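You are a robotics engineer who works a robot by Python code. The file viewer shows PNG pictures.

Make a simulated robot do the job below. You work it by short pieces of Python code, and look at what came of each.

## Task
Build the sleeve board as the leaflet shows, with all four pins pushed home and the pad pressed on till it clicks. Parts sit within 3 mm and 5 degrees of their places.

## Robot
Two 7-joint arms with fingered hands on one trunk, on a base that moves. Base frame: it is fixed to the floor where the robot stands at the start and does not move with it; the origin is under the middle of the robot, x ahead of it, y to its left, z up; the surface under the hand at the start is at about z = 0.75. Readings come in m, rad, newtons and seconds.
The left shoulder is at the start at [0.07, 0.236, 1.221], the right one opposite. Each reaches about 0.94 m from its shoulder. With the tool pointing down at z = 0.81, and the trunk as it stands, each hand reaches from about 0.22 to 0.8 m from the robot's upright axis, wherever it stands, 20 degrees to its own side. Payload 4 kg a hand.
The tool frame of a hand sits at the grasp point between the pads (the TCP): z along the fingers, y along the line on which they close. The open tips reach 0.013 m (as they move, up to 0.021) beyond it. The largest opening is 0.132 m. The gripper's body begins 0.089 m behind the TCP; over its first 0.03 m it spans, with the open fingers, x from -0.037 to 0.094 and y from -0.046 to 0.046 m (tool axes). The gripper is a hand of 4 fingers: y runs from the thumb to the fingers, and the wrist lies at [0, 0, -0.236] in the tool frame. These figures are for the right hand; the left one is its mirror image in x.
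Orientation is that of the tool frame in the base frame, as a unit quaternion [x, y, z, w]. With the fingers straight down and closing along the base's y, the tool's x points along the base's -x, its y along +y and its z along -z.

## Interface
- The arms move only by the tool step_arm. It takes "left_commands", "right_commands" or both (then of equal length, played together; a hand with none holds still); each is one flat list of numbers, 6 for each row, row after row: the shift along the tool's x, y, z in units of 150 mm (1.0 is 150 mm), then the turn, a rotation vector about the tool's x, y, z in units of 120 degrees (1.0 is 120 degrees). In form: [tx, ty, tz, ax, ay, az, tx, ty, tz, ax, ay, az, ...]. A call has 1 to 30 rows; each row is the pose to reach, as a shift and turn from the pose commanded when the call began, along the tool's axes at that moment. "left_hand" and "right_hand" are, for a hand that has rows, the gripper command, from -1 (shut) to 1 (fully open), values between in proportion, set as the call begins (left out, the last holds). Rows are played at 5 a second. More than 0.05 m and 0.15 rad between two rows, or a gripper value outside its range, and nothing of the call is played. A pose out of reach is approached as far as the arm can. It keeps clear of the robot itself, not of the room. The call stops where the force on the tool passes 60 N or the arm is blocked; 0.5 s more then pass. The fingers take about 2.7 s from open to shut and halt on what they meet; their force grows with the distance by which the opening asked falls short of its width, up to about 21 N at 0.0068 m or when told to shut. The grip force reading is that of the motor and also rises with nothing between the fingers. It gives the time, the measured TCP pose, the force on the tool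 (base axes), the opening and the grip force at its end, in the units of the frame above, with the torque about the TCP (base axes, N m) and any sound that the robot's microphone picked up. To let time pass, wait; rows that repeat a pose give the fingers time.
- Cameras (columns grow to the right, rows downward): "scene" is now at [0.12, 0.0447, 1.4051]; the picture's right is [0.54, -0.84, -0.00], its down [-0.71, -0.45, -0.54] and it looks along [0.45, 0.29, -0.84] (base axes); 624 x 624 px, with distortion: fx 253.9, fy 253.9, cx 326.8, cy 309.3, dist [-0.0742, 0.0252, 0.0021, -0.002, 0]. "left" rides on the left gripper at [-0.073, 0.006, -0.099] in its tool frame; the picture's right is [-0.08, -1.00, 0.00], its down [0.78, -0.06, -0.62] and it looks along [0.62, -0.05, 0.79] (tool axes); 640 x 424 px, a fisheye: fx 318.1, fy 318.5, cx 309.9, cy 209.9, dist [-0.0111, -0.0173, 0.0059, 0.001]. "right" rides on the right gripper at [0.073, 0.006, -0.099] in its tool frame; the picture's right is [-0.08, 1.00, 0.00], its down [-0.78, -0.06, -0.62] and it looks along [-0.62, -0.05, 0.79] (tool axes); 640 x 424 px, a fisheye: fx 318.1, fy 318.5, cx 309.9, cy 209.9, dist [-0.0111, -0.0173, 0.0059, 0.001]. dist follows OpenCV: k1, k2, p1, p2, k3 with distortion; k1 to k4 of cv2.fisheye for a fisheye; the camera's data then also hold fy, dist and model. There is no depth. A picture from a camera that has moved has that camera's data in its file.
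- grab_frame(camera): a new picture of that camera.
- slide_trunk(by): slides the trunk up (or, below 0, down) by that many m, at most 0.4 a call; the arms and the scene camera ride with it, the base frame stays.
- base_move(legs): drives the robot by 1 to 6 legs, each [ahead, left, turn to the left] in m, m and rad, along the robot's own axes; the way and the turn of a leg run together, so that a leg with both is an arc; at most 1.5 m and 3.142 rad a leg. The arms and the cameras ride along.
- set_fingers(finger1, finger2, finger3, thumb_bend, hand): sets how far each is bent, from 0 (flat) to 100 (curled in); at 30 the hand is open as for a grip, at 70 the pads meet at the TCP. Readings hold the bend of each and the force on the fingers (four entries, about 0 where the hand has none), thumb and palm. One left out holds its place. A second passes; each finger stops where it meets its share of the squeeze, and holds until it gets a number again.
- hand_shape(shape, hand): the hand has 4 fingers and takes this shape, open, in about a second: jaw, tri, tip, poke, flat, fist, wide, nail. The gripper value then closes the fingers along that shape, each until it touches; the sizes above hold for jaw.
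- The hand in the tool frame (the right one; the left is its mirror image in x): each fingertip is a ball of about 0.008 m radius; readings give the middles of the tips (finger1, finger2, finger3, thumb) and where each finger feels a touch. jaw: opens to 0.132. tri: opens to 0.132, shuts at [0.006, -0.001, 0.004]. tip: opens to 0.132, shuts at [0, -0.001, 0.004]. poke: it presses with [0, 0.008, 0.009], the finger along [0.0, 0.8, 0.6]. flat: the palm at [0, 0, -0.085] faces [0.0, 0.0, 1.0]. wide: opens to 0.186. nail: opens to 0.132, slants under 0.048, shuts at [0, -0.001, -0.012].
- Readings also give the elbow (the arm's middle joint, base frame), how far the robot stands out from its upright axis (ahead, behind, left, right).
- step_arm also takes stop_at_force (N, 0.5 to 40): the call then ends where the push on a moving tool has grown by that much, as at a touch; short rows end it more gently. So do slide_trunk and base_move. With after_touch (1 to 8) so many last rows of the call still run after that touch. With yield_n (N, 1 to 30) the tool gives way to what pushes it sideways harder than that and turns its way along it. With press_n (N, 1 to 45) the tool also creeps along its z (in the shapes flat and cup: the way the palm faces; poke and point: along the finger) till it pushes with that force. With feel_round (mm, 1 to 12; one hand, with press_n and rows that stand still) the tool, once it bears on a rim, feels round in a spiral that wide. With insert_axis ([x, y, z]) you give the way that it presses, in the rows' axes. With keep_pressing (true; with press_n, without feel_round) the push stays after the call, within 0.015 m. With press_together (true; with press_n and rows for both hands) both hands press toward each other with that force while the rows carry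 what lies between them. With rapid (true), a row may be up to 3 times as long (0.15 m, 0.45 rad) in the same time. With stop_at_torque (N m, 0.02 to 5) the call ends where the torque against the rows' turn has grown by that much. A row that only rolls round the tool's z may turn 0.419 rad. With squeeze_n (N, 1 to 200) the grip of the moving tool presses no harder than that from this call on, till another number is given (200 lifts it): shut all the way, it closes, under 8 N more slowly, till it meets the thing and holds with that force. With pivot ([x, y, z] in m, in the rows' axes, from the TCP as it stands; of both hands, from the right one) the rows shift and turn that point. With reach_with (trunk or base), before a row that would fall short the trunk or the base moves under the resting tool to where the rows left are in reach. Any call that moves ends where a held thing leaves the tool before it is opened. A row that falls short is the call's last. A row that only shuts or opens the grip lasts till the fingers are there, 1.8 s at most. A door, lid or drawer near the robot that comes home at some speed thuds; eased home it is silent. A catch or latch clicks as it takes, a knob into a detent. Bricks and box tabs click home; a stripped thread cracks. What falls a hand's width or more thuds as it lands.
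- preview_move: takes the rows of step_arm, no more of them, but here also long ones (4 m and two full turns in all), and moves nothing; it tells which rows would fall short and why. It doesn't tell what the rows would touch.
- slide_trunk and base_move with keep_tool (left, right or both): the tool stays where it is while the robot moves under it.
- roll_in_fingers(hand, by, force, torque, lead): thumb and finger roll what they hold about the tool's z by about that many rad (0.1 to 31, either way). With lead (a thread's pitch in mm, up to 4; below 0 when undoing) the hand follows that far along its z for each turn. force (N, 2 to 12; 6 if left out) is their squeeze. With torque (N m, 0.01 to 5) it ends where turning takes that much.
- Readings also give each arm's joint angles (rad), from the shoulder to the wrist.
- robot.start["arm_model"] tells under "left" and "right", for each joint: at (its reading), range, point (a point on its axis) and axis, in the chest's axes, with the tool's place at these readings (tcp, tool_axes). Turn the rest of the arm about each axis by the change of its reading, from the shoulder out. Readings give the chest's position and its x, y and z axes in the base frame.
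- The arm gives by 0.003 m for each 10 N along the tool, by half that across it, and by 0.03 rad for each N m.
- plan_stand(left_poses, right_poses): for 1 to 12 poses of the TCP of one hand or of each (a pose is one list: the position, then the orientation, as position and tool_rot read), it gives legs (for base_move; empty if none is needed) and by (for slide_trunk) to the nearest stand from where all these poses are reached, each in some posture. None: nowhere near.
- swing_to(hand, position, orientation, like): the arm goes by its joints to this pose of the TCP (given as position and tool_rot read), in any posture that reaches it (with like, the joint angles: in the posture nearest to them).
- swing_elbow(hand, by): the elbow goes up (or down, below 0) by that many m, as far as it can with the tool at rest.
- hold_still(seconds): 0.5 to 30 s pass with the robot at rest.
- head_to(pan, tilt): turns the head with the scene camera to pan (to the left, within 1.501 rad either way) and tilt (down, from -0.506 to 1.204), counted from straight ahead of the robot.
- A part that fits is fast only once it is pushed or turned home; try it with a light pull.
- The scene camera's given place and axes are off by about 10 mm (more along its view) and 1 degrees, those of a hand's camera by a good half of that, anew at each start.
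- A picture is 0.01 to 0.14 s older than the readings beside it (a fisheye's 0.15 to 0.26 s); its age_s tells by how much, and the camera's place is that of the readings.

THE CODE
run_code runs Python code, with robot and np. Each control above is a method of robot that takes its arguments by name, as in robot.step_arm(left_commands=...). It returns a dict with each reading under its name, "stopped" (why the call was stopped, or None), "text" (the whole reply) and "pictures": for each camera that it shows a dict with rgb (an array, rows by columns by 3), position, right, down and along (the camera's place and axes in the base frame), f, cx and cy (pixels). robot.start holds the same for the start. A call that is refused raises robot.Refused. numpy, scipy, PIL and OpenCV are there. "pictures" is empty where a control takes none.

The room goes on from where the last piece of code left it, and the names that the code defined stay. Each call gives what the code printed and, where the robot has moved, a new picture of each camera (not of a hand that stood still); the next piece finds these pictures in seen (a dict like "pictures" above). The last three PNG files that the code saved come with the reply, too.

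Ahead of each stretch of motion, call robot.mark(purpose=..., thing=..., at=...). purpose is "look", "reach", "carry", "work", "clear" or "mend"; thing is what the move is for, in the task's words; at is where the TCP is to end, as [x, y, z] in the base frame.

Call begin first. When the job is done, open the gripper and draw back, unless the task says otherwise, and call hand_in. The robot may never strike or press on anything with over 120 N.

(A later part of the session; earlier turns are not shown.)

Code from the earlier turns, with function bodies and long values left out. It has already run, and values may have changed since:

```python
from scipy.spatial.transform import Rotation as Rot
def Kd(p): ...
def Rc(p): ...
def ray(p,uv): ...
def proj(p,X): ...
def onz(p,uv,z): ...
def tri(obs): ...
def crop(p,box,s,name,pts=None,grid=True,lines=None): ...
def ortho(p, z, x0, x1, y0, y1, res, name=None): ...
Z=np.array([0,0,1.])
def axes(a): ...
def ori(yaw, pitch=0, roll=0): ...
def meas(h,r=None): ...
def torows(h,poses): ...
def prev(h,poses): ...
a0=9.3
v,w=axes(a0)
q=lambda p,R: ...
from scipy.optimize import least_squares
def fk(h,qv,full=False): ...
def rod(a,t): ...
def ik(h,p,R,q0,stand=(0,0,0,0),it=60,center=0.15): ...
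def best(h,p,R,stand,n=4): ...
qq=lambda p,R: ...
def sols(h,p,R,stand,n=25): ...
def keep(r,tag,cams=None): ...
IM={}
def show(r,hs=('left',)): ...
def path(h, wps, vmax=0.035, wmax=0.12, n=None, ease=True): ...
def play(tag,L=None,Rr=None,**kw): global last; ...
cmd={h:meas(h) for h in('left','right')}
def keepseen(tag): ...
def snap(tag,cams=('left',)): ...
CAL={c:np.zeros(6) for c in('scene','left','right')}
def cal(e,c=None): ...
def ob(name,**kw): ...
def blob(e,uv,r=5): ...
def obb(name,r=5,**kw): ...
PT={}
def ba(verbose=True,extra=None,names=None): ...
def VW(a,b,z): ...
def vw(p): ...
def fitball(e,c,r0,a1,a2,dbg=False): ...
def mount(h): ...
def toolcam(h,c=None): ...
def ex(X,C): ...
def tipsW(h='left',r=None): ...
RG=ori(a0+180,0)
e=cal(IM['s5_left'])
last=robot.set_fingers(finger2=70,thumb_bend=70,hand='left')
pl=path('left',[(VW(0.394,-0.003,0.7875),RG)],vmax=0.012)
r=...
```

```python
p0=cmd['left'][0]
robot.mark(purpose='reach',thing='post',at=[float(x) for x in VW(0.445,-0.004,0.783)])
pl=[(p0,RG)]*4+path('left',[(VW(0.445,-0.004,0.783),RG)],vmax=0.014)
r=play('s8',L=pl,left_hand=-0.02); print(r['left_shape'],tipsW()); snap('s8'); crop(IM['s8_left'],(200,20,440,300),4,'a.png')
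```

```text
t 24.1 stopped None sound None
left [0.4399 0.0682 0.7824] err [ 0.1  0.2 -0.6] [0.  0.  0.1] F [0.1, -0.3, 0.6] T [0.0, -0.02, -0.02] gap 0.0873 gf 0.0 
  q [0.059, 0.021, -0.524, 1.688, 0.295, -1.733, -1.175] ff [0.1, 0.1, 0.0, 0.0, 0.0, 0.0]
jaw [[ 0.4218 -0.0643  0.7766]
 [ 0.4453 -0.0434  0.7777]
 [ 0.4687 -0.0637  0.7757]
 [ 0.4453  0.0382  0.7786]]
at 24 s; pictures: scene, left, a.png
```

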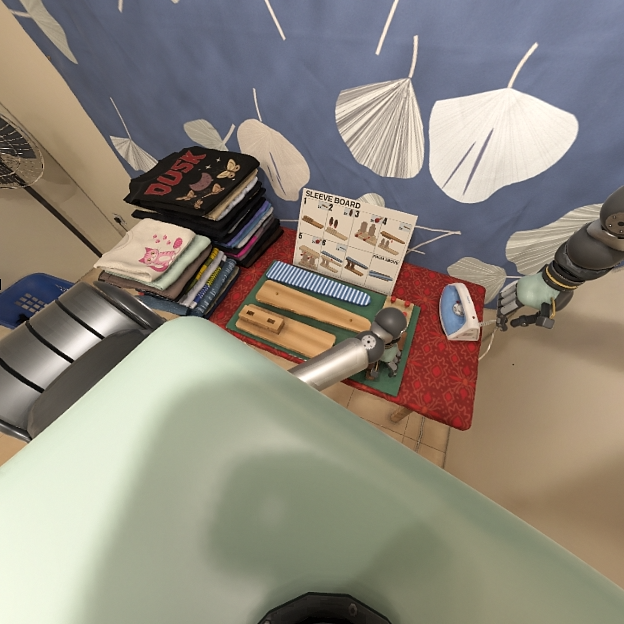

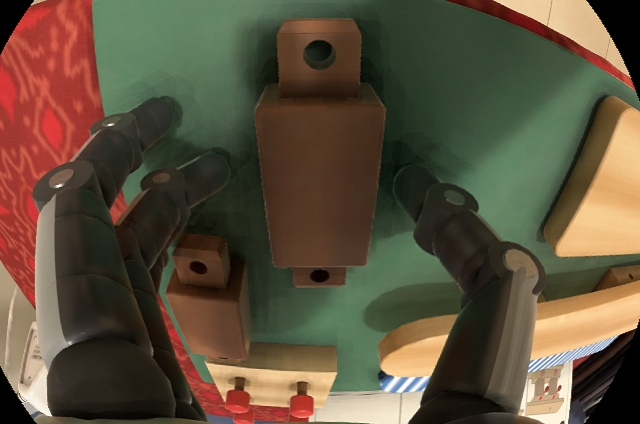

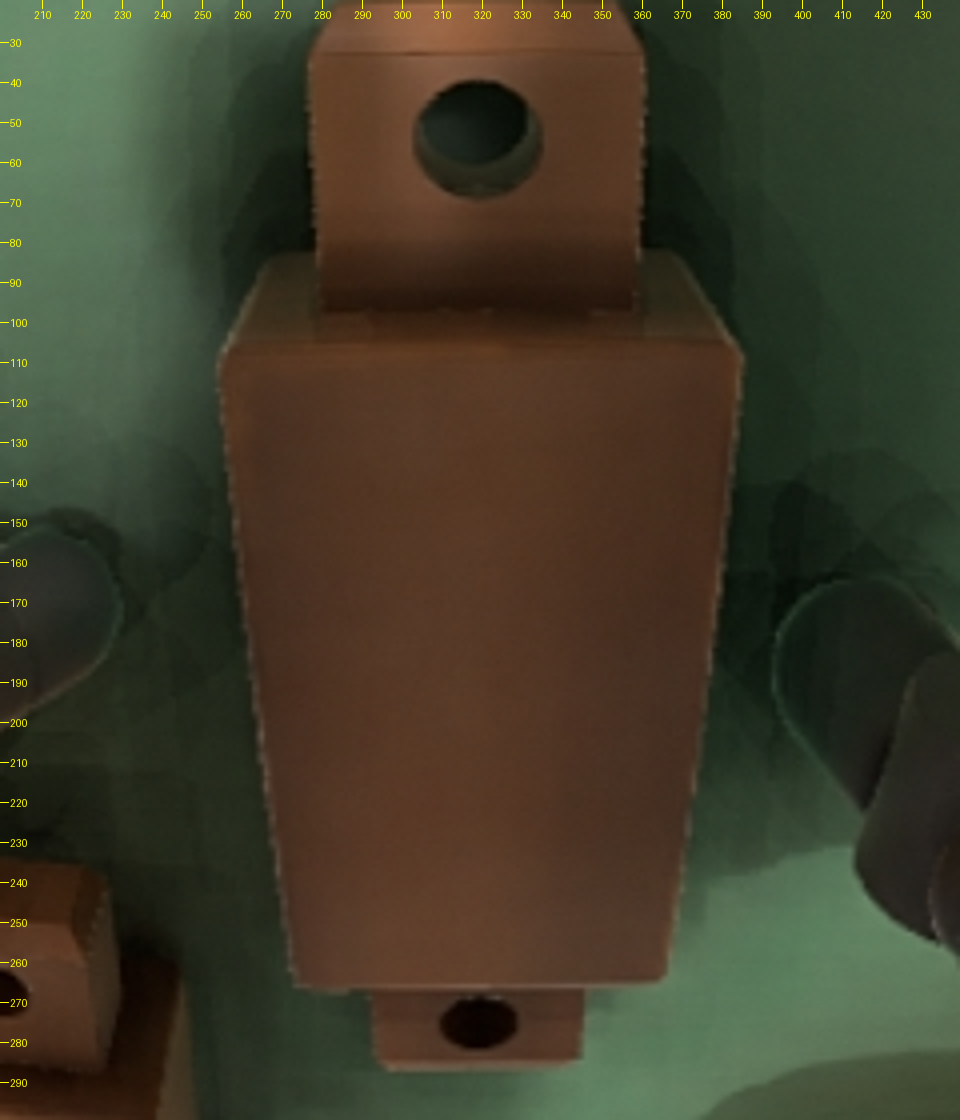

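```python
def postmodel():
    return {'h1':(-0.049,0,0.008),'h2':(0.049,0,0.008),'NR':(-0.035,-0.02,0.015),'NL':(-0.035,0.02,0.015),'FR':(0.035,-0.02,0.015),'FL':(0.035,0.02,0.015)}
e=cal(IM['s8_left'])
o={'h1':(319,54.2),'h2':(319,275),'NR':(254,106.5),'NL':(385.6,106.8),'FR':(273,266),'FL':(366,264.6)}
for n,uv in o.items(): print(n,vw(onz(e,uv,0.786 if n[0]=='h' else 0.793)))
def pnp(e,M,o,x0,fixed=None):
    ks=list(o); X=np.array([M[k] for k in ks]); U=np.array([o[k] for k in ks])
    p0,R0=x0
    def f(x): return (proj(e,(Rot.from_rotvec(x[3:])*R0).apply(X)+p0+x[:3])-U).ravel()
    s=least_squares(f,np.zeros(6),x_scale=0.001)
    sd=np.sqrt(np.diag(np.linalg.inv(s.jac.T@s.jac)))*0.5
    print('rms',round(np.sqrt((s.fun**2).mean()),2),'sd mm/deg',np.round(sd[:3]*1000,1),np.round(np.degrees(sd[3:]),1))
    return p0+s.x[:3],Rot.from_rotvec(s.x[3:])*R0
RT=Rot.from_euler('z',a0,degrees=True)
p,R=pnp(e,postmodel(),o,(VW(0.445,0,0.778),RT)); print(vw(p),(RT.inv()*R).as_euler('xyz',degrees=True))
```

```text
h1 [ 0.3971 -0.0084  0.786 ]
h2 [0.491  0.0002 0.786 ]
NR [ 0.4122 -0.026   0.793 ]
NL [0.4092 0.0118 0.793 ]
FR [ 0.4786 -0.02    0.793 ]
FL [0.4751 0.0179 0.793 ]
rms 0.47 sd mm/deg [0.2 0.1 0.3] [0.5 0.3 0.1]
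[ 0.447  -0.0036  0.7736] [ 0.3068 -0.1159  5.229 ]
at 24 s; pictures: none, as the robot has not moved
```

```python
RG=ori(a0+180+5.2,0); pg=VW(0.446,-0.0046,0.7812)
robot.mark(purpose='reach',thing='post',at=[float(x) for x in pg])
r=play('s9',L=path('left',[(pg,RG)],n=2)+[(pg,RG)]*6,left_hand=-1); print(r['left_fingertips'],r.get('left_touch'))
snap('s9'); crop(IM['s9_left'],(200,0,440,300),4,'a.png')
```

```text
t 26.2 stopped None sound None
left [0.4416 0.0669 0.7808] err [ 0.7 -0.6 -0.4] [ 0.1   0.13 -0.14] F [-0.3, -0.2, 0.7] T [0.03, -0.02, -0.04] gap 0.0579 gf 0.0 
  q [0.065, 0.023, -0.532, 1.677, 0.328, -1.731, -1.114] ff [0.0, 0.3, 0.0, 0.0, 0.0, 0.0]
[[-0.0236, 0.0353, 0.0054], [0.0008, 0.0145, 0.0063], [0.0223, 0.0351, 0.0071], [0.0003, -0.0487, 0.0044]] None
at 26 s; pictures: scene, left, a.png
```

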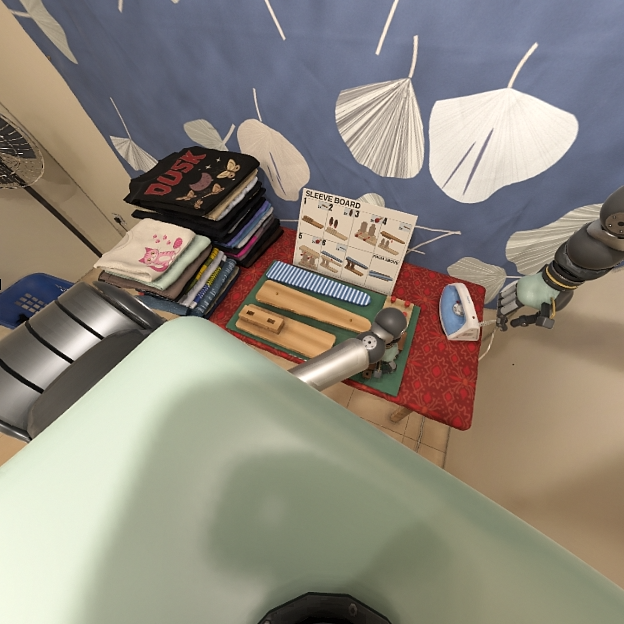

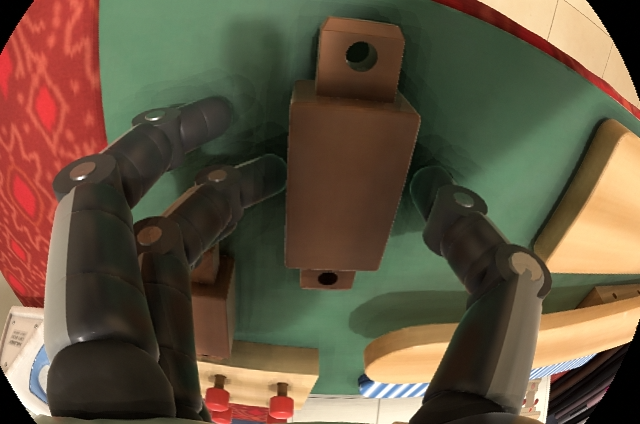

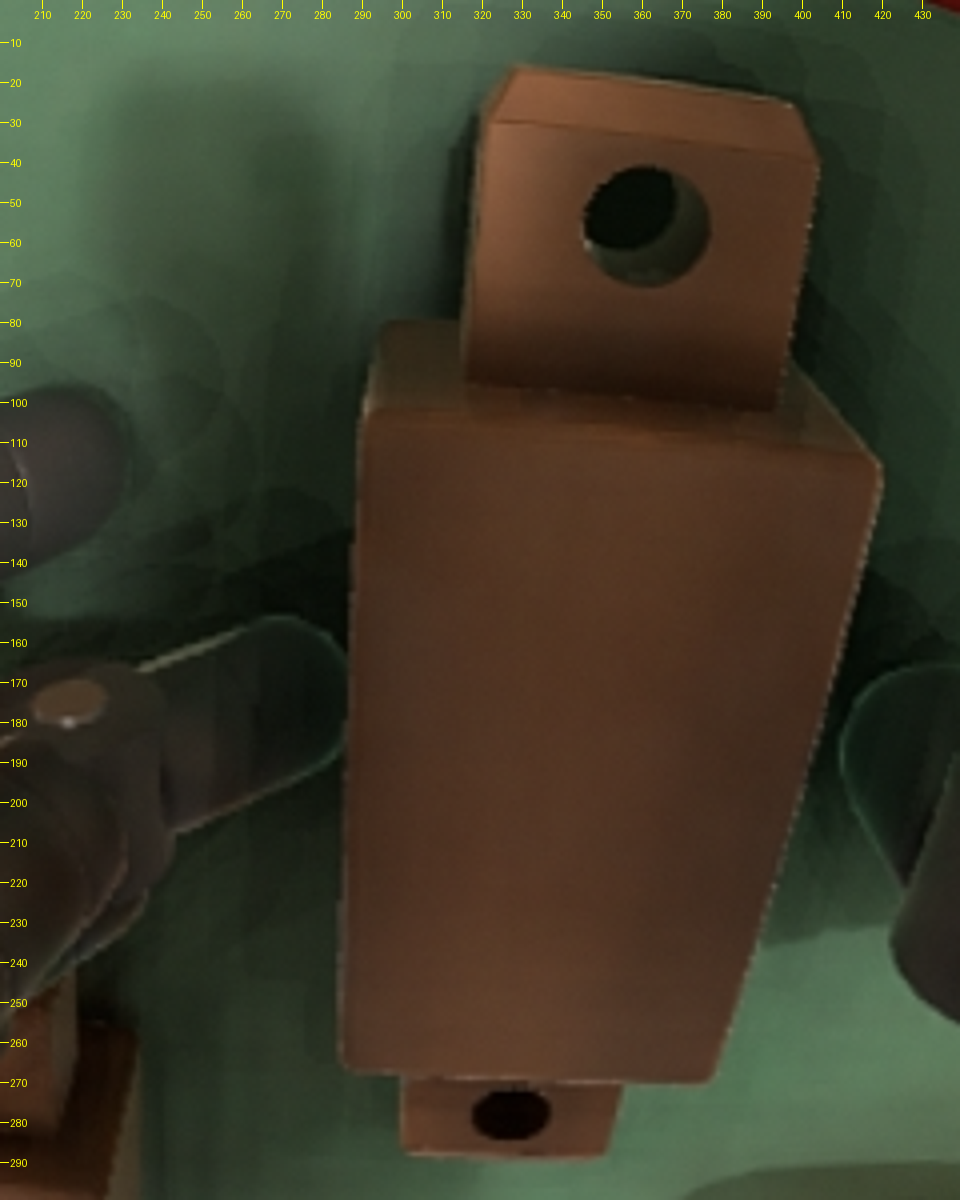

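```python
print(last['text'][:700])
last=robot.hold_still(seconds=0.5); print(last['text'][:700])
```

```text
time: 26.2
left_position: [0.4416, 0.0669, 0.7808]
left_tool_rot: [0.992, 0.125, -0.001, -0.001]
left_ft_force: [-0.3, -0.2, 0.7]
left_mean force: [-0.31, 0.0, -0.16]
left_torque: [0.03, -0.02, -0.04]
left_finger_gap: 0.0579
left_gripper_force: 0.0
left_shape: jaw
left_bend: [54.0, 66.0, 53.0, 47.0]
left_finger forces: [0.0, 0.3, 0.0, 0.0, 0.0, 0.0]
left_fingertips: [[-0.0236, 0.0353, 0.0054], [0.0008, 0.0145, 0.0063], [0.0223, 0.0351, 0.0071], [0.0003, -0.0487, 0.0044]]
left_joint angles: [0.065, 0.023, -0.532, 1.677, 0.328, -1.731, -1.114]
left_elbow: [0.1204, 0.2292, 0.9952]
right_position: [0.5844, -0.1721, 1.041]
right_tool_rot: [-0.078, 0.997, 0.003, -0.001]
right_ft_force: [0.4, 0.2, 
time: 27.1
left_position: [0.4415, 0.067, 0.7807]
left_tool_rot: [0.992, 0.125, -0.001, -0.001]
left_ft_force: [0.4, -0.5, 1.3]
left_mean force: [-0.23, 0.19, -0.14]
left_torque: [0.01, 0.03, -0.04]
left_finger_gap: 0.0459
left_gripper_force: 0.1
left_shape: jaw
left_bend: [62.0, 70.0, 62.0, 46.0]
left_finger forces: [0.0, 0.6, 0.0, 0.0, 0.5, 0.0]
left_fingertips: [[-0.0226, 0.0199, 0.0062], [-0.0002, 0.0062, 0.0062], [0.0225, 0.0197, 0.0056], [-0.0003, -0.0501, 0.0035]]
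left_touch: [-, [0.0, -0.0016, 0.0064], -, [0.0004, -0.0414, 0.0031]]
left_joint angles: [0.065, 0.023, -0.532, 1.677, 0.328, -1.731, -1.114]
left_elbow: [0.1204, 0.2292, 0.9952]
right_position: [0.5844, -0.172, 1.041]
right
at 27 s; pictures: scene, left
```

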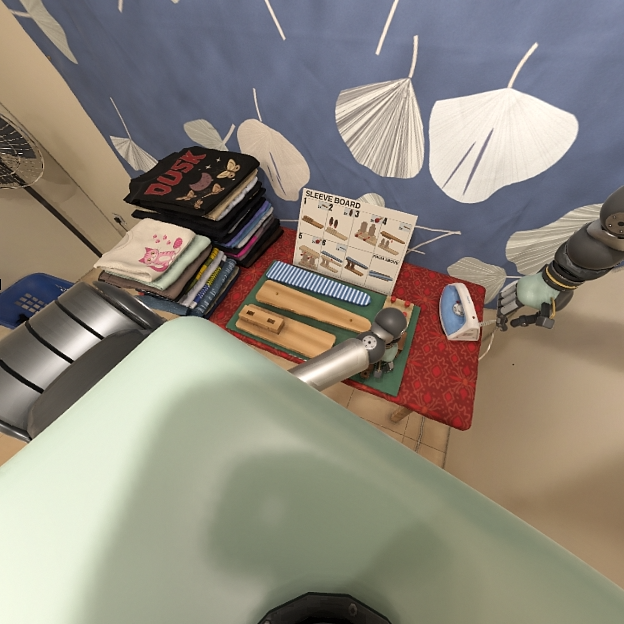

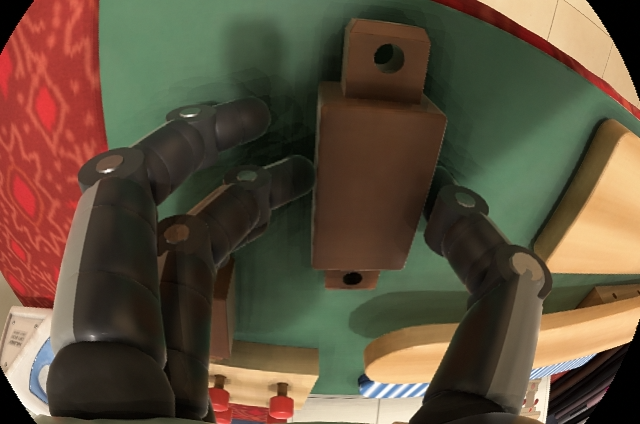

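```python
last=robot.hold_still(seconds=1.5); print(last['text'][:750])
snap('s10'); crop(IM['s10_left'],(220,0,480,310),4,'a.png')
```

```text
time: 28.6
left_position: [0.4415, 0.0671, 0.7805]
left_tool_rot: [0.992, 0.125, -0.001, -0.001]
left_ft_force: [-0.4, 0.1, -0.2]
left_mean force: [-0.09, -0.02, 0.11]
left_torque: [0.01, -0.01, -0.04]
left_finger_gap: 0.0343
left_gripper_force: 21.7
left_shape: jaw
left_bend: [71.0, 71.0, 71.0, 48.0]
left_finger forces: [6.4, 8.5, 5.4, 0.1, 20.4, 0.0]
left_fingertips: [[-0.023, 0.0056, 0.005], [-0.0002, 0.0062, 0.0062], [0.0223, 0.0058, 0.0034], [-0.0001, -0.0459, 0.003]]
left_touch: [[-0.0227, 0.0016, 0.005], [0.0005, 0.0001, 0.0066], [0.023, -0.0001, 0.004], [-0.0009, -0.0397, 0.0025]]
left_joint angles: [0.065, 0.023, -0.532, 1.677, 0.326, -1.73, -1.114]
left_elbow: [0.1204, 0.2292, 0.9952]
right_position: [0.5844, -0.172, 1.041]
right_
at 29 s; pictures: scene, left, a.png
```

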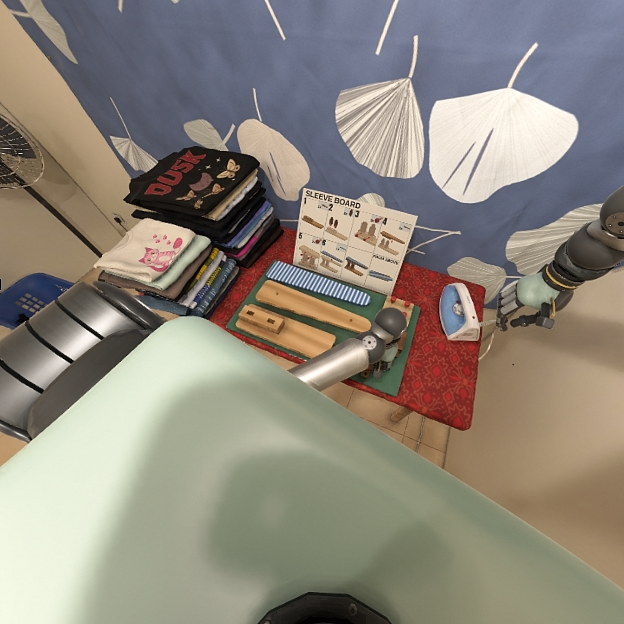

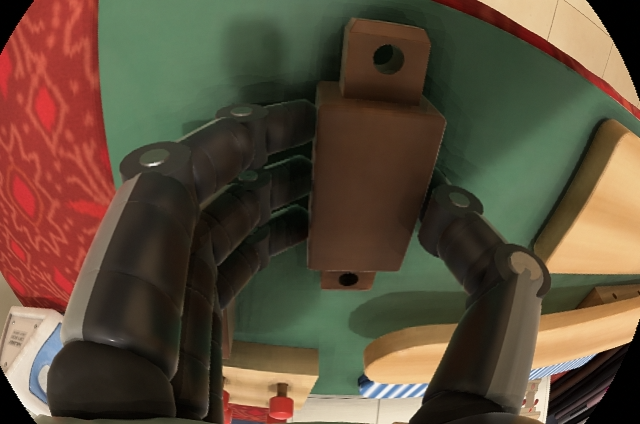

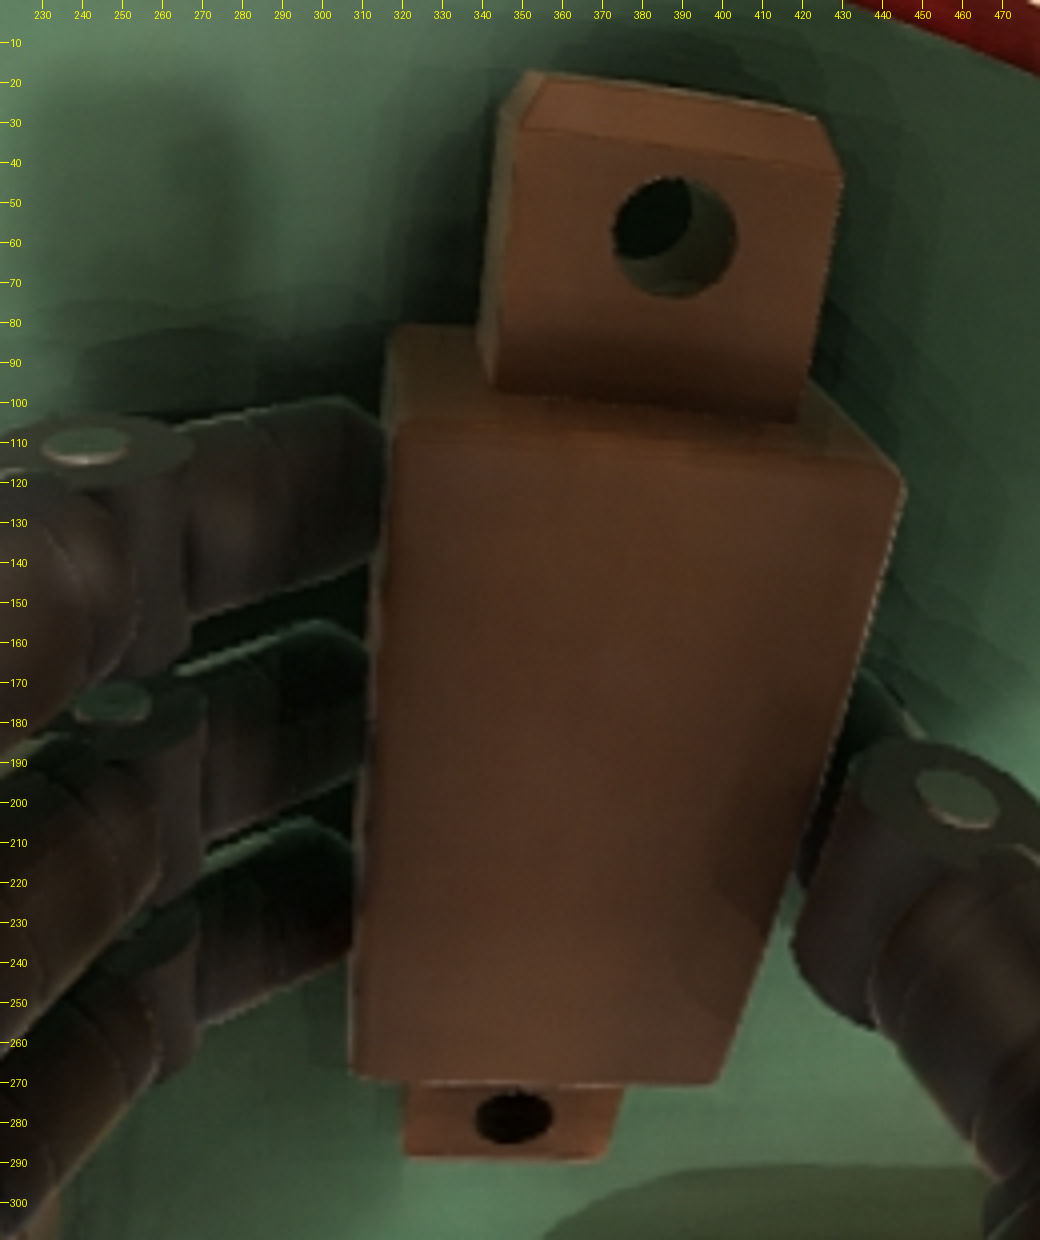

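```python
def incam(k,h='left'):
    e=toolcam(h); e['rgb']=IM[k]['rgb']; return e
o={'h1':(388.2,58.6),'h2':(347.8,278.5),'NR':(318,105),'NL':(446.4,118),'FR':(308,269),'FL':(398.6,270)}
Rpt=Rot.from_matrix(np.diag([1.,-1,-1]))
pA,RA=pnp(incam('s10_left'),postmodel(),o,(np.array([0,-0.02,0.005]),Rpt)); print(pA,(RA*Rpt.inv()).as_euler('xyz',degrees=True))
def carry(h,ps,fR,n):
    from scipy.interpolate import PchipInterpolator
    ps=np.array(ps); fp=PchipInterpolator(ps[:,0],ps[:,1:])
    vel=np.ones(n); vel[0]=vel[-1]=0.4; vel[1]=vel[-2]=0.8; t=np.cumsum(vel)/vel.sum()
    out=[(VW(*fp(min(s,1))),fR(min(s,1))) for s in t]
    pp=[cmd[h]]+out
    print('max step',max(np.linalg.norm(pp[i+1][0]-pp[i][0]) for i in range(n)),max((pp[i][1].inv()*pp[i+1][1]).magnitude() for i in range(n)))
    return out
def pv(pitch,yaw): return Rot.from_rotvec(-np.radians(pitch)*w)*ori(yaw)
def sm(s,a,b): x=np.clip((s-a)/(b-a),0,1); return x
def sim(h,pl,dz=0.12,every=3):
    q_=last[h+'_joint angles']
    for i,(p,R) in enumerate(pl):
        q_,e,m,el=ik(h,p,R,q_,(0,0,0,dz),it=10,center=0.08)
        if i%every==0 or i==len(pl)-1: print(i,np.round(q_,2),round(e,3),round(m,2),np.round(el,2))
c0=vw(cmd['left'][0])
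pl=carry('left',[(0,*c0),(0.14,0.446,0.0,0.835),(0.55,0.45,0.19,0.90),(1,0.432,0.373,0.897)],lambda s:pv(90*sm(s,0.06,1),a0+185.2+174.8*sm(s,0.08,1)),30)
sim('left',pl); prev('left',pl)
```

```text
rms 0.55 sd mm/deg [0.2 0.2 0.3] [0.5 0.3 0.1]
[-0.0002 -0.0199  0.0056] [-0.6208 -0.6368 -1.1765]
max step 0.021642908103552735 0.13073748078380878
0 [ 0.07  0.02 -0.54  1.69  0.33 -1.75 -1.1 ] 0.0 0.26 [0.12 0.23 0.99]
3 [ 0.08  0.12 -0.65  1.84  0.38 -1.8  -0.94] 0.0 0.21 [0.13 0.26 1.  ]
6 [ 0.12  0.31 -0.84  2.01  0.51 -1.73 -0.49] 0.0 0.28 [0.14 0.32 1.01]
9 [ 0.17  0.58 -1.02  2.18  0.62 -1.62 -0.02] 0.0 0.33 [0.14 0.41 1.04]
12 [ 0.4   0.93 -1.4   2.31  0.67 -1.43  0.63] 0.0 0.2 [0.17 0.5  1.13]
15 [ 2.5   0.02 -2.57  2.51  0.34 -1.46  3.  ] 0.6 0.0 [0.3  0.25 1.61]
18 [ 1.58  0.53 -2.57  2.36 -0.57 -1.74  3.  ] 0.183 0.0 [0.38 0.4  1.32]
21 [ 1.5   0.54 -2.57  2.3  -0.56 -1.98  3.  ] 0.28 0.0 [0.38 0.4  1.29]
24 [ 1.5   0.39 -2.57  2.27 -0.49 -2.01  3.  ] 0.403 0.0 [0.4  0.36 1.29]
27 [ 1.42 -0.07 -2.57  2.3  -0.4  -2.01  3.  ] 0.613 0.0 [0.41 0.2  1.27]
29 [ 1.17 -0.4  -2.57  2.43 -0.57 -2.01  3.  ] 0.801 0.0 [0.35 0.09 1.2 ]
every row is in reach
left fingertips at the last pose, as now bent (base frame): [[0.37, 0.445, 0.92], [0.371, 0.445, 0.897], [0.369, 0.444, 0.874], [0.376, 0.393, 0.897]]
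at 29 s; pictures: scene
```

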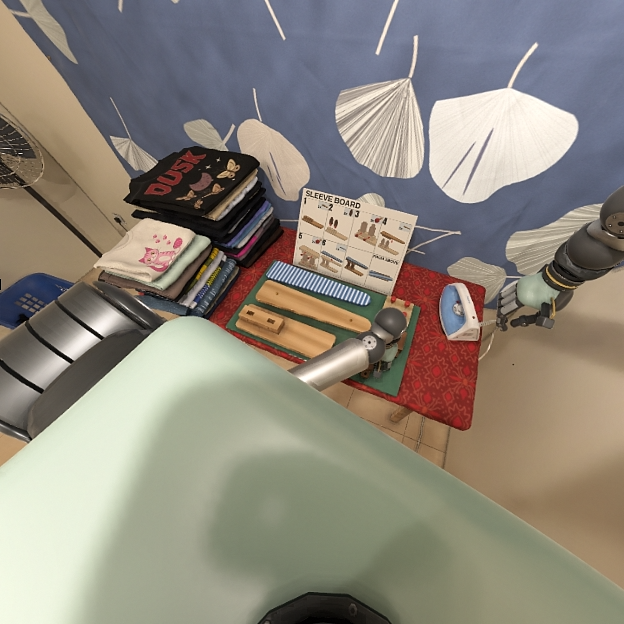

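```python
pl=carry('left',[(0,*c0),(0.14,0.448,0.0,0.835),(0.55,0.50,0.19,0.895),(1,0.432,0.373,0.897)],lambda s:pv(90*sm(s,0.06,0.82),a0+185.2+174.8*sm(s,0.06,1)),30)
sim('left',pl,every=4); r=prev('left',pl)
if 'every row' in r['text']:
    robot.mark(purpose='carry',thing='post',at=[float(x) for x in pl[-1][0]])
    r=play('s11',L=pl); print(r['left_elbow'],r['left_fingertips'])
    snap('s11'); crop(IM['s11_left'],(160,180,520,424),4,'a.png')
```

```text
max step 0.022401352466205462 0.1354645170998585
0 [ 0.07  0.02 -0.54  1.69  0.33 -1.75 -1.1 ] 0.0 0.26 [0.12 0.23 0.99]
4 [ 0.1   0.2  -0.75  1.9   0.46 -1.75 -0.72] 0.0 0.26 [0.13 0.29 1.  ]
8 [ 0.23  0.54 -1.07  2.1   0.63 -1.58 -0.07] 0.0 0.41 [0.16 0.39 1.04]
12 [ 0.82  0.86 -1.95  2.19  1.06 -1.35  0.63] 0.0 0.32 [0.25 0.48 1.16]
16 [ 0.52  0.95 -1.83  2.13  1.46 -0.86  0.73] 0.0 0.01 [0.18 0.5  1.14]
20 [ 0.1   0.99 -1.49  1.95  1.44 -0.39  1.27] 0.0 0.03 [0.1  0.51 1.13]
24 [-0.27  0.93 -1.09  1.75  1.4  -0.    1.88] 0.0 0.07 [0.03 0.5  1.11]
28 [-0.56  0.93 -0.78  1.74  1.31  0.14  2.4 ] 0.0 0.16 [-0.03  0.5   1.14]
29 [-0.61  0.92 -0.73  1.74  1.28  0.17  2.45] 0.0 0.18 [-0.04  0.5   1.14]
every row is in reach
left fingertips at the last pose, as now bent (base frame): [[0.37, 0.445, 0.92], [0.371, 0.445, 0.897], [0.369, 0.444, 0.874], [0.376, 0.393, 0.897]]
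t 35.1 stopped None sound None
left [0.3668 0.4398 0.8968] err [ 0.8  1.9 -0.2] [ 0.17 -0.15  0.11] F [0.1, 0.2, -1.6] T [-0.02, -0.01, -0.03] gap 0.0333 gf 20.8 
  q [-0.634, 0.899, -0.663, 1.733, 1.244, 0.192, 2.44] ff [5.5, 10.8, 5.5, 0.0, 21.6, 0.0]
[-0.0485, 0.4933, 1.1409] [[-0.023, 0.0056, 0.005], [-0.0003, 0.0053, 0.0063], [0.0235, 0.0052, 0.0053], [-0.0001, -0.0459, 0.003]]
at 35 s; pictures: scene, left, a.png
```

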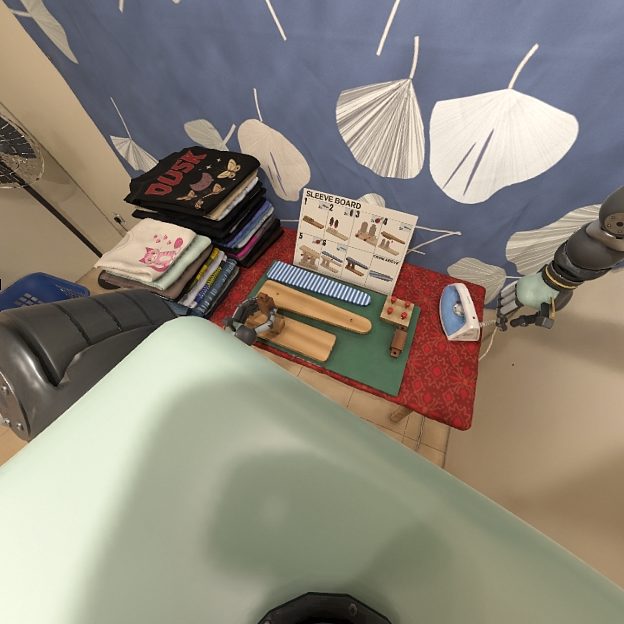

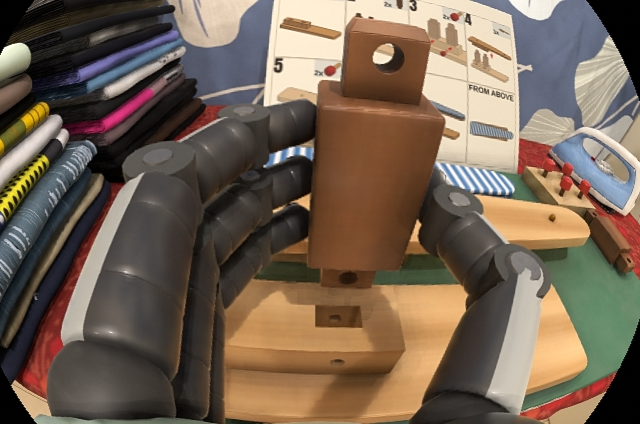

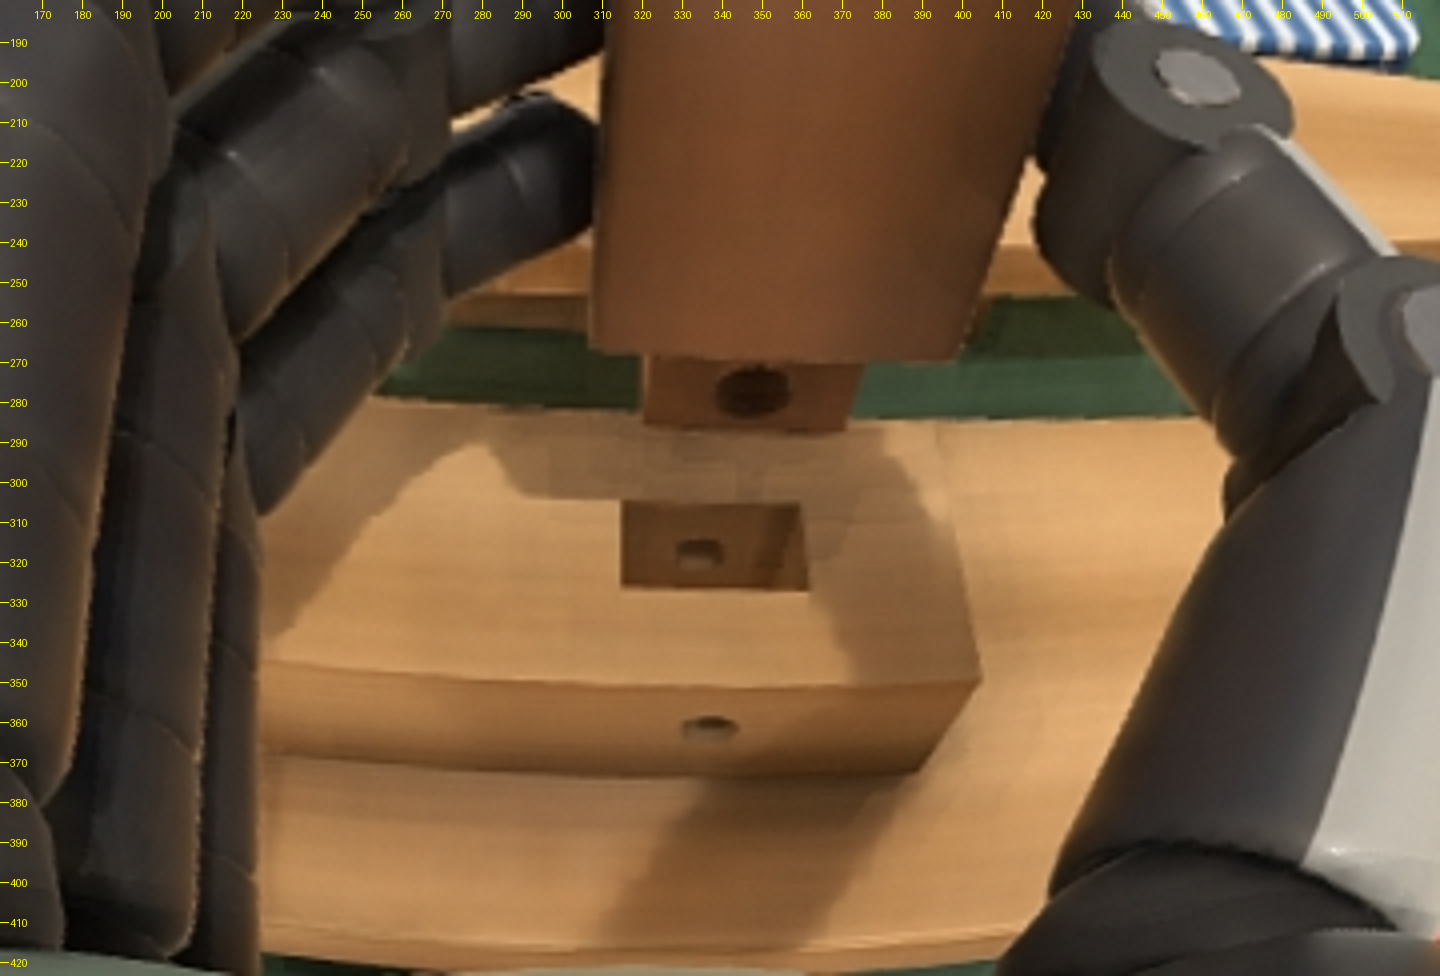

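```python
crop(IM['s11_left'],(295,255,415,380),10,'a.png')
crop(IM['s11_left'],(255,0,535,175),5,'b.png')
crop(IM['s0_left'],(265,55,330,110),16,'c.png')
```

```text
at 35 s; pictures: a.png, b.png, c.png
```

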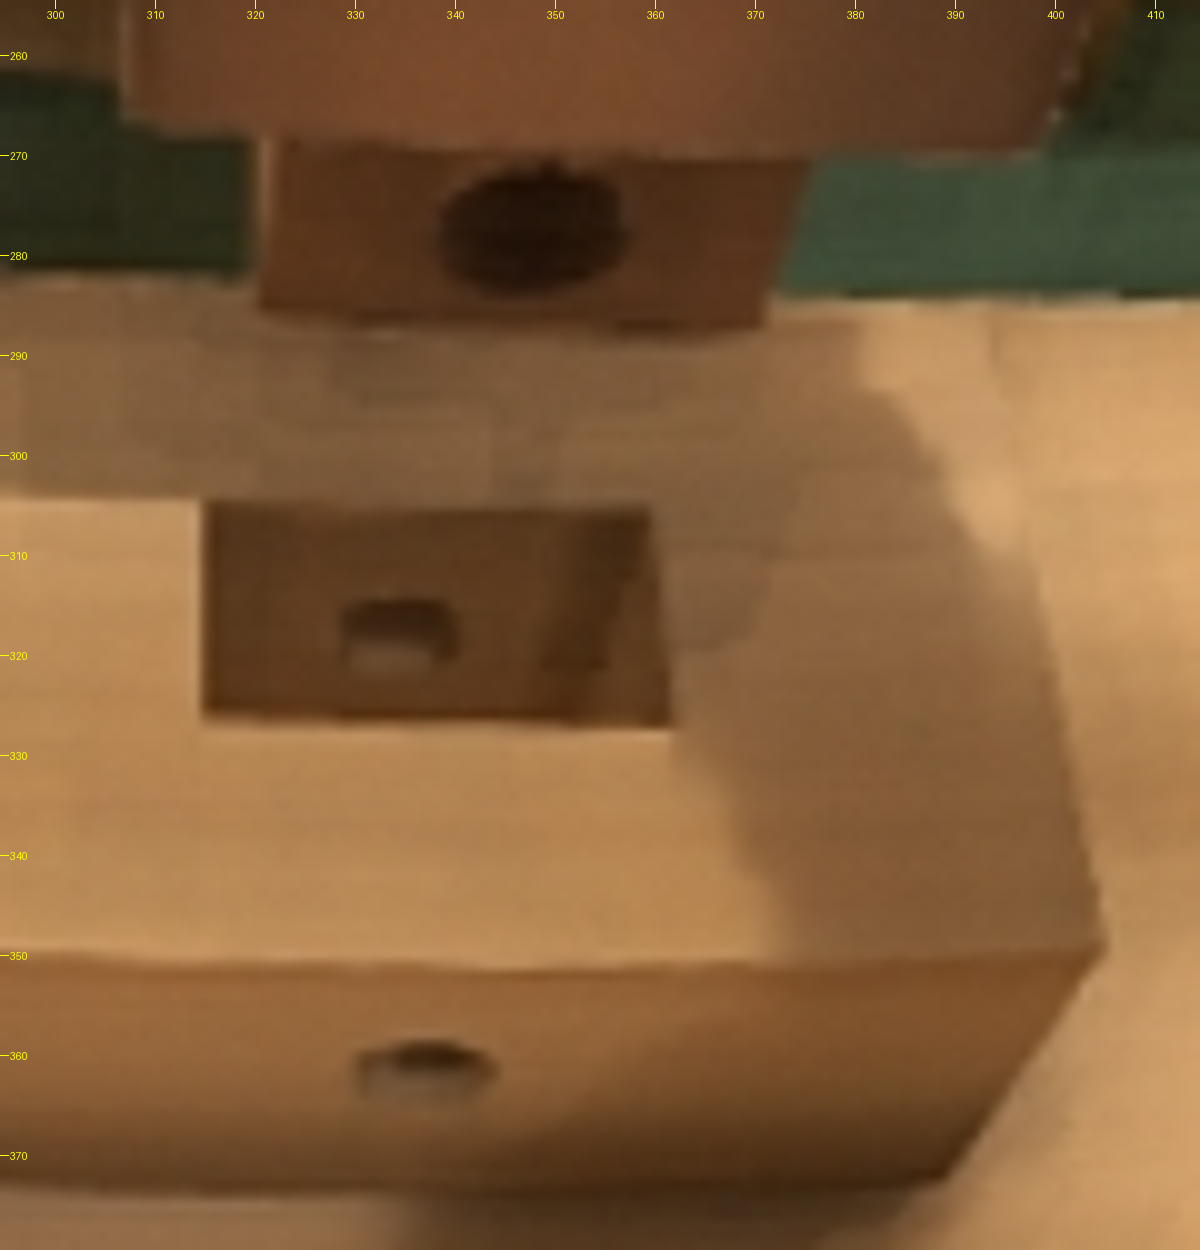

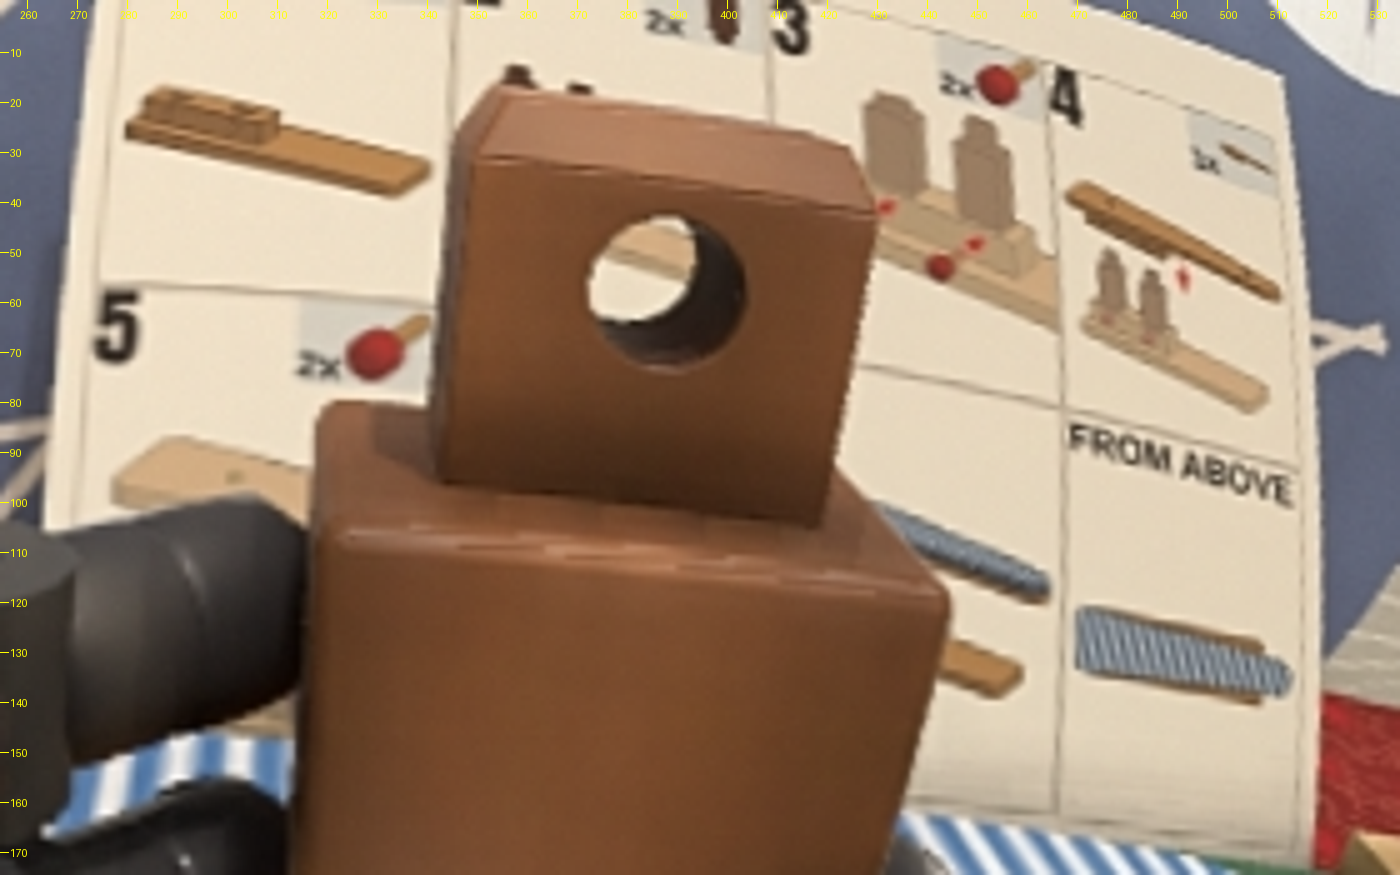

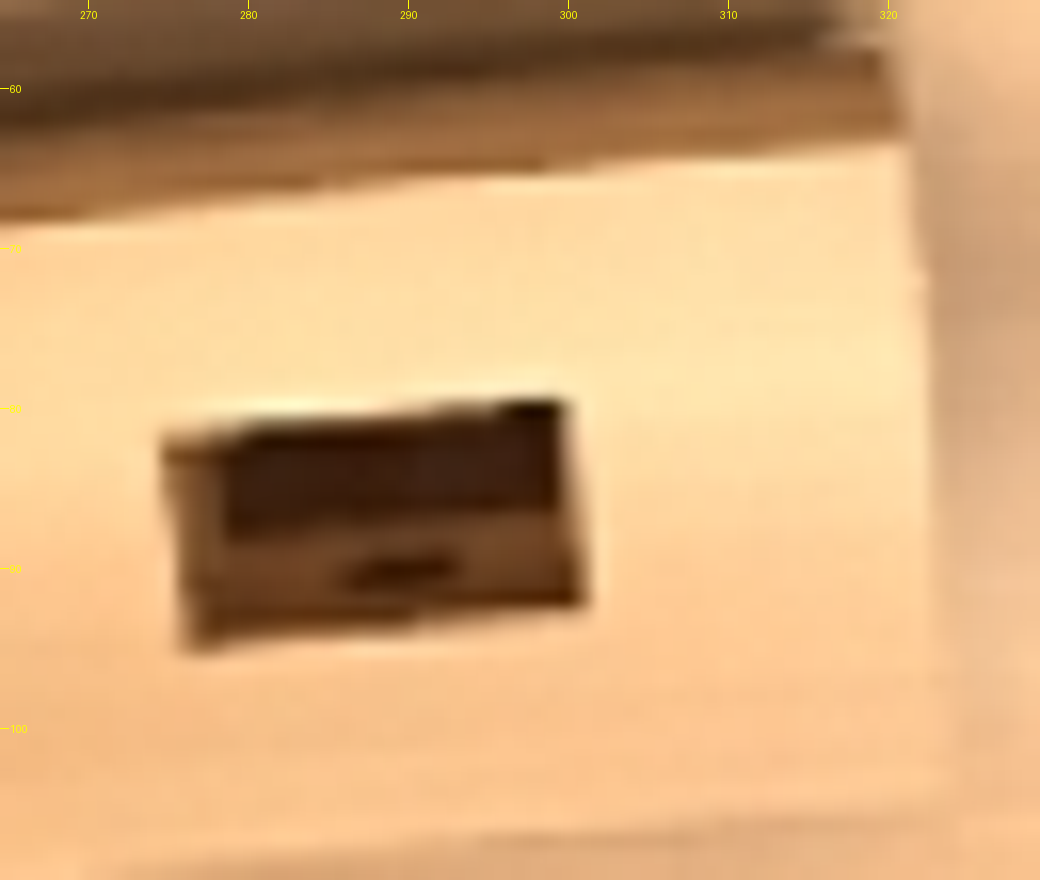

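```python
ob('m2BL',s0_left=(274.4,81.6),s11_left=(314.6,304.5)); ob('m2BR',s0_left=(299.9,79.3),s11_left=(359.3,305.4))
ob('m2FR',s0_left=(301.3,92.5),s11_left=(361.9,327.3)); ob('m2FL',s0_left=(276,95.3),s11_left=(314.5,326.6))
ob('bFR',s11_left=(405.2,349.4)); ob('stud2',s11_left=(553.3,217))
ob('hNR',s4_left=(276.4,359.4),s5_left=(205.6,352.3)); ob('hNL',s4_left=(404.2,359.6),s5_left=(349.2,361.7))
ob('A_NR',s4_left=(376.4,261.2),s5_left=(267.6,237.5)); ob('A_NL',s5_left=(368.8,242)); ob('Anear',s5_left=(323,197.8))
ob('A_FR',s4_left=(352.6,335.6),s5_left=(271,330)); ob('A_FL',s4_left=(410.6,333.4),s5_left=(343.6,331.4))
ob('pNR',s4_left=(307.4,403.2)); ob('pNL',s4_left=(370.8,402.4))
PS,RS=0.0008,0.0018
MNT={h:mount(h) for h in('left','right')}; print(MNT['left'][0],MNT['left'][2])
ba(verbose=('m','b','stud','p','h'),extra=ex)
def cam(k):
    e=IM[k]; return cal(e,CAL[e['cam']]+e.get('D',0))
o={'h1':(387.8,58.4),'h2':(347.7,277.5),'NR':(318.5,104.5),'NL':(445.6,118),'FR':(307.5,267.6),'FL':(399,269.8)}
pA,RA=pnp(incam('s11_left'),postmodel(),o,(pA,RA)); print(pA,(RA*Rpt.inv()).as_euler('xyz',degrees=True))
e=cam('s11_left')
pw,Rw=pnp(e,postmodel(),o,(e['tp']+e['tR'].apply(pA),e['tR']*RA))
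print('post centre',vw(pw),'tip',vw(pw+Rw.apply([0.061,0,0])),'axes',[vw(a) for a in Rw.as_matrix().T])
for uv in[(225,344.6),(260,347.7),(300,350),(340,351.2),(380,350.8),(405.2,349.4)]: print(vw(onz(e,uv,PT['bFR'][2])))
```

```text
[-0.0733  0.005  -0.0995] [0.0009 0.0011 0.0007]
scene [  1.4  -0.1 -17.2   0.5   3.    8.7] +- [4.2 5.4 2.1 7.3 5.4 3.7]
left [-0.8  5.4  6.4 -3.5 -4.2  2.9] +- [0.8 0.7 0.8 3.5 2.8 2.3]
right [ 1.8  2.3 -6.  -2.7 -2.7 -0.3] +- [0.9 0.8 1.1 3.3 3.2 2.6]
m1 [0.3568 0.4971 0.8158] vw [0.4324 0.4329] +- [1.3 1.4 3. ]
m2 [0.3693 0.4185 0.8163] vw [0.4321 0.3533] +- [1.1 0.9 2.6]
bBL [0.3728 0.5343 0.8168] vw [0.4542 0.4671] +- [1.4 1.8 3.3]
bFL [0.329  0.5296 0.8144] vw [0.4102 0.4695] +- [1.5 1.6 3. ]
bFR [0.3528 0.3803 0.8148] vw [0.4096 0.3183] +- [0.8 0.7 1.4]
bBR [0.3964 0.3876 0.816 ] vw [0.4538 0.3185] +- [1.  0.8 2.5]
stud2 [0.514  0.1969 0.8127] vw [0.539  0.1112] +- [0.9 0.8 1.2]
hNL [0.5928 0.1249 0.786 ] vw [0.6051 0.0275] +- [1.  0.7 1.2]
hNR [0.6087 0.0262 0.7858] vw [ 0.605  -0.0725] +- [1.1 0.7 1.1]
hFR [0.706  0.0415 0.7877] vw [ 0.7035 -0.0731] +- [1.7 0.9 1.7]
hFL [0.6934 0.1416 0.7815] vw [0.7072 0.0277] +- [4.7 1.9 9.3]
matFR [0.7237 0.016  0.764 ] vw [ 0.7167 -0.1012] +- [3.6 1.2 5.8]
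matNR [ 0.3826 -0.0413  0.7613] vw [ 0.3709 -0.1026] +- [1.1 1.5 2. ]
pNR [0.6285 0.0548 0.8133] vw [ 0.6291 -0.0475] +- [1.1 0.7 1.1]
pNL [0.6207 0.1041 0.8134] vw [0.6293 0.0025] +- [1.1 0.8 1.2]
pFR [0.6776 0.0627 0.8134] vw [ 0.6788 -0.0477] +- [1.3 0.8 1.4]
pFL [0.6694 0.1118 0.8135] vw [0.6787 0.0021] +- [1.3 0.9 1.4]
stud1 [0.4705 0.4732 0.8108] vw [0.5408 0.391 ] +- [1.4 2.2 1.9]
m2BL [0.3741 0.4325 0.8146] vw [0.4391 0.3663] +- [0.9 0.8 1.4]
m2BR [0.378  0.4072 0.8151] vw [0.4389 0.3408] +- [0.9 0.7 1.4]
m2FR [0.3638 0.4047 0.8145] vw [0.4245 0.3406] +- [0.9 0.7 1.4]
m2FL [0.3595 0.4303 0.8148] vw [0.4243 0.3665] +- [0.9 0.8 1.5]
s0_left rms 0.23 [-0.4  0.1 -0.6  0.6 -0.1 -0.5] []
s0_right rms 0.25 [-0.   0.7  0.1 -1.6 -0.3  0.5] []
s0_scene rms 0.24 [ 0.  -0.  -0.1  0.   0.   0.1] []
s11_left rms 0.12 [ 0.4  0.4  0.5 -0.4 -0.1  0.3] []
s1_left rms 0.21 [ 0.1  0.4  0.1 -1.  -0.   0.9] []
s1_right rms 0.27 [-0.3 -0.5 -0.5  1.6 -0.3 -0.9] []
s2_right rms 0.26 [ 0.3 -0.1  0.3 -0.2  0.5  0.3] []
s3_left rms 0.25 [-0.5 -0.3  0.8  0.3 -0.5 -1.1] []
s4_left rms 0.3 [ 1.2  1.2 -1.4 -0.8  1.  -0.2] []
s5_left rms 0.2 [-0.3 -1.4  0.5  0.9 -0.3  0.9] []
rms 0.53 sd mm/deg [0.2 0.2 0.3] [0.5 0.3 0.1]
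[-0.0002 -0.0201  0.0055] [ 0.0901 -0.2925 -1.1391]
rms 0.53 sd mm/deg [0.3 0.1 0.2] [0.1 0.3 0.5]
post centre [0.4387 0.3542 0.8983] tip [0.4393 0.3532 0.8373] axes [array([ 0.0084, -0.017 , -0.9998]), array([ 0.0004, -0.9999,  0.017 ]), array([-1.    , -0.0005, -0.0084])]
[0.4094 0.4125 0.8148]
[0.4095 0.3943 0.8148]
[0.4096 0.374  0.8148]
[0.4095 0.3535 0.8148]
[0.4094 0.3323 0.8148]
[0.4095 0.3182 0.8148]
at 35 s; pictures: none, as the robot has not moved
```

```python
def retarget(h,pw,Rw,pt,Rt):
    # new commanded pose that takes a held thing from (pw,Rw) to (pt,Rt)
    dR=Rt*Rw.inv(); p,R=cmd[h]; return pt+dR.apply(p-pw),dR*R
Rup=Rot.from_matrix(np.stack([-Z,-w,-v],1))
tp,tR=retarget('left',pw,Rw,VW(0.4322,0.3535,0.8498),Rup)
print(vw(tp),(tR*ori(a0,90).inv()).as_rotvec(degrees=True))
robot.mark(purpose='carry',thing='post',at=[float(x) for x in tp])
r=play('s12',L=path('left',[(tp+Z*0.030,tR)],n=3))
pl=[(tp+Z*d,tR) for d in np.arange(0.026,-0.0081,-0.004)]
r=play('s12',L=pl,stop_at_force=12); print(vw(meas('left')[0])-vw(tp))
snap('s12'); crop(IM['s12_left'],(260,180,460,380),6,'a.png')
```

```text
[0.4255 0.3723 0.8489] [ 0.882   0.6313 -0.0273]
t 36.7 stopped None sound None
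left [0.36   0.4357 0.8791] err [ 0.3 -0.4  0.2] [-0.11 -0.08  0.13] F [0.7, 0.6, -0.5] T [0.01, 0.0, 0.01] gap 0.0333 gf 20.7 
  q [-0.651, 0.831, -0.611, 1.686, 1.19, 0.244, 2.423] ff [5.4, 10.8, 5.4, 0.0, 21.6, 0.0]
t 38.1 stopped stopped in row 4 (left hand): the force on the tool changed by as much as was asked; the commanded pose now lies on the row's line, as far along as the tool got sound None
left [0.3604 0.4346 0.8744] err [0. 0. 0.] [0. 0. 0.] F [0.0, -0.5, 3.1] T [-0.04, -0.02, -0.03] gap 0.0333 gf 20.3 
  q [-0.639, 0.812, -0.607, 1.658, 1.183, 0.26, 2.428] ff [5.3, 10.6, 5.6, 0.1, 21.7, 0.1]
[ 0.0004 -0.0016  0.0255]
at 38 s; pictures: scene, left, a.png
```

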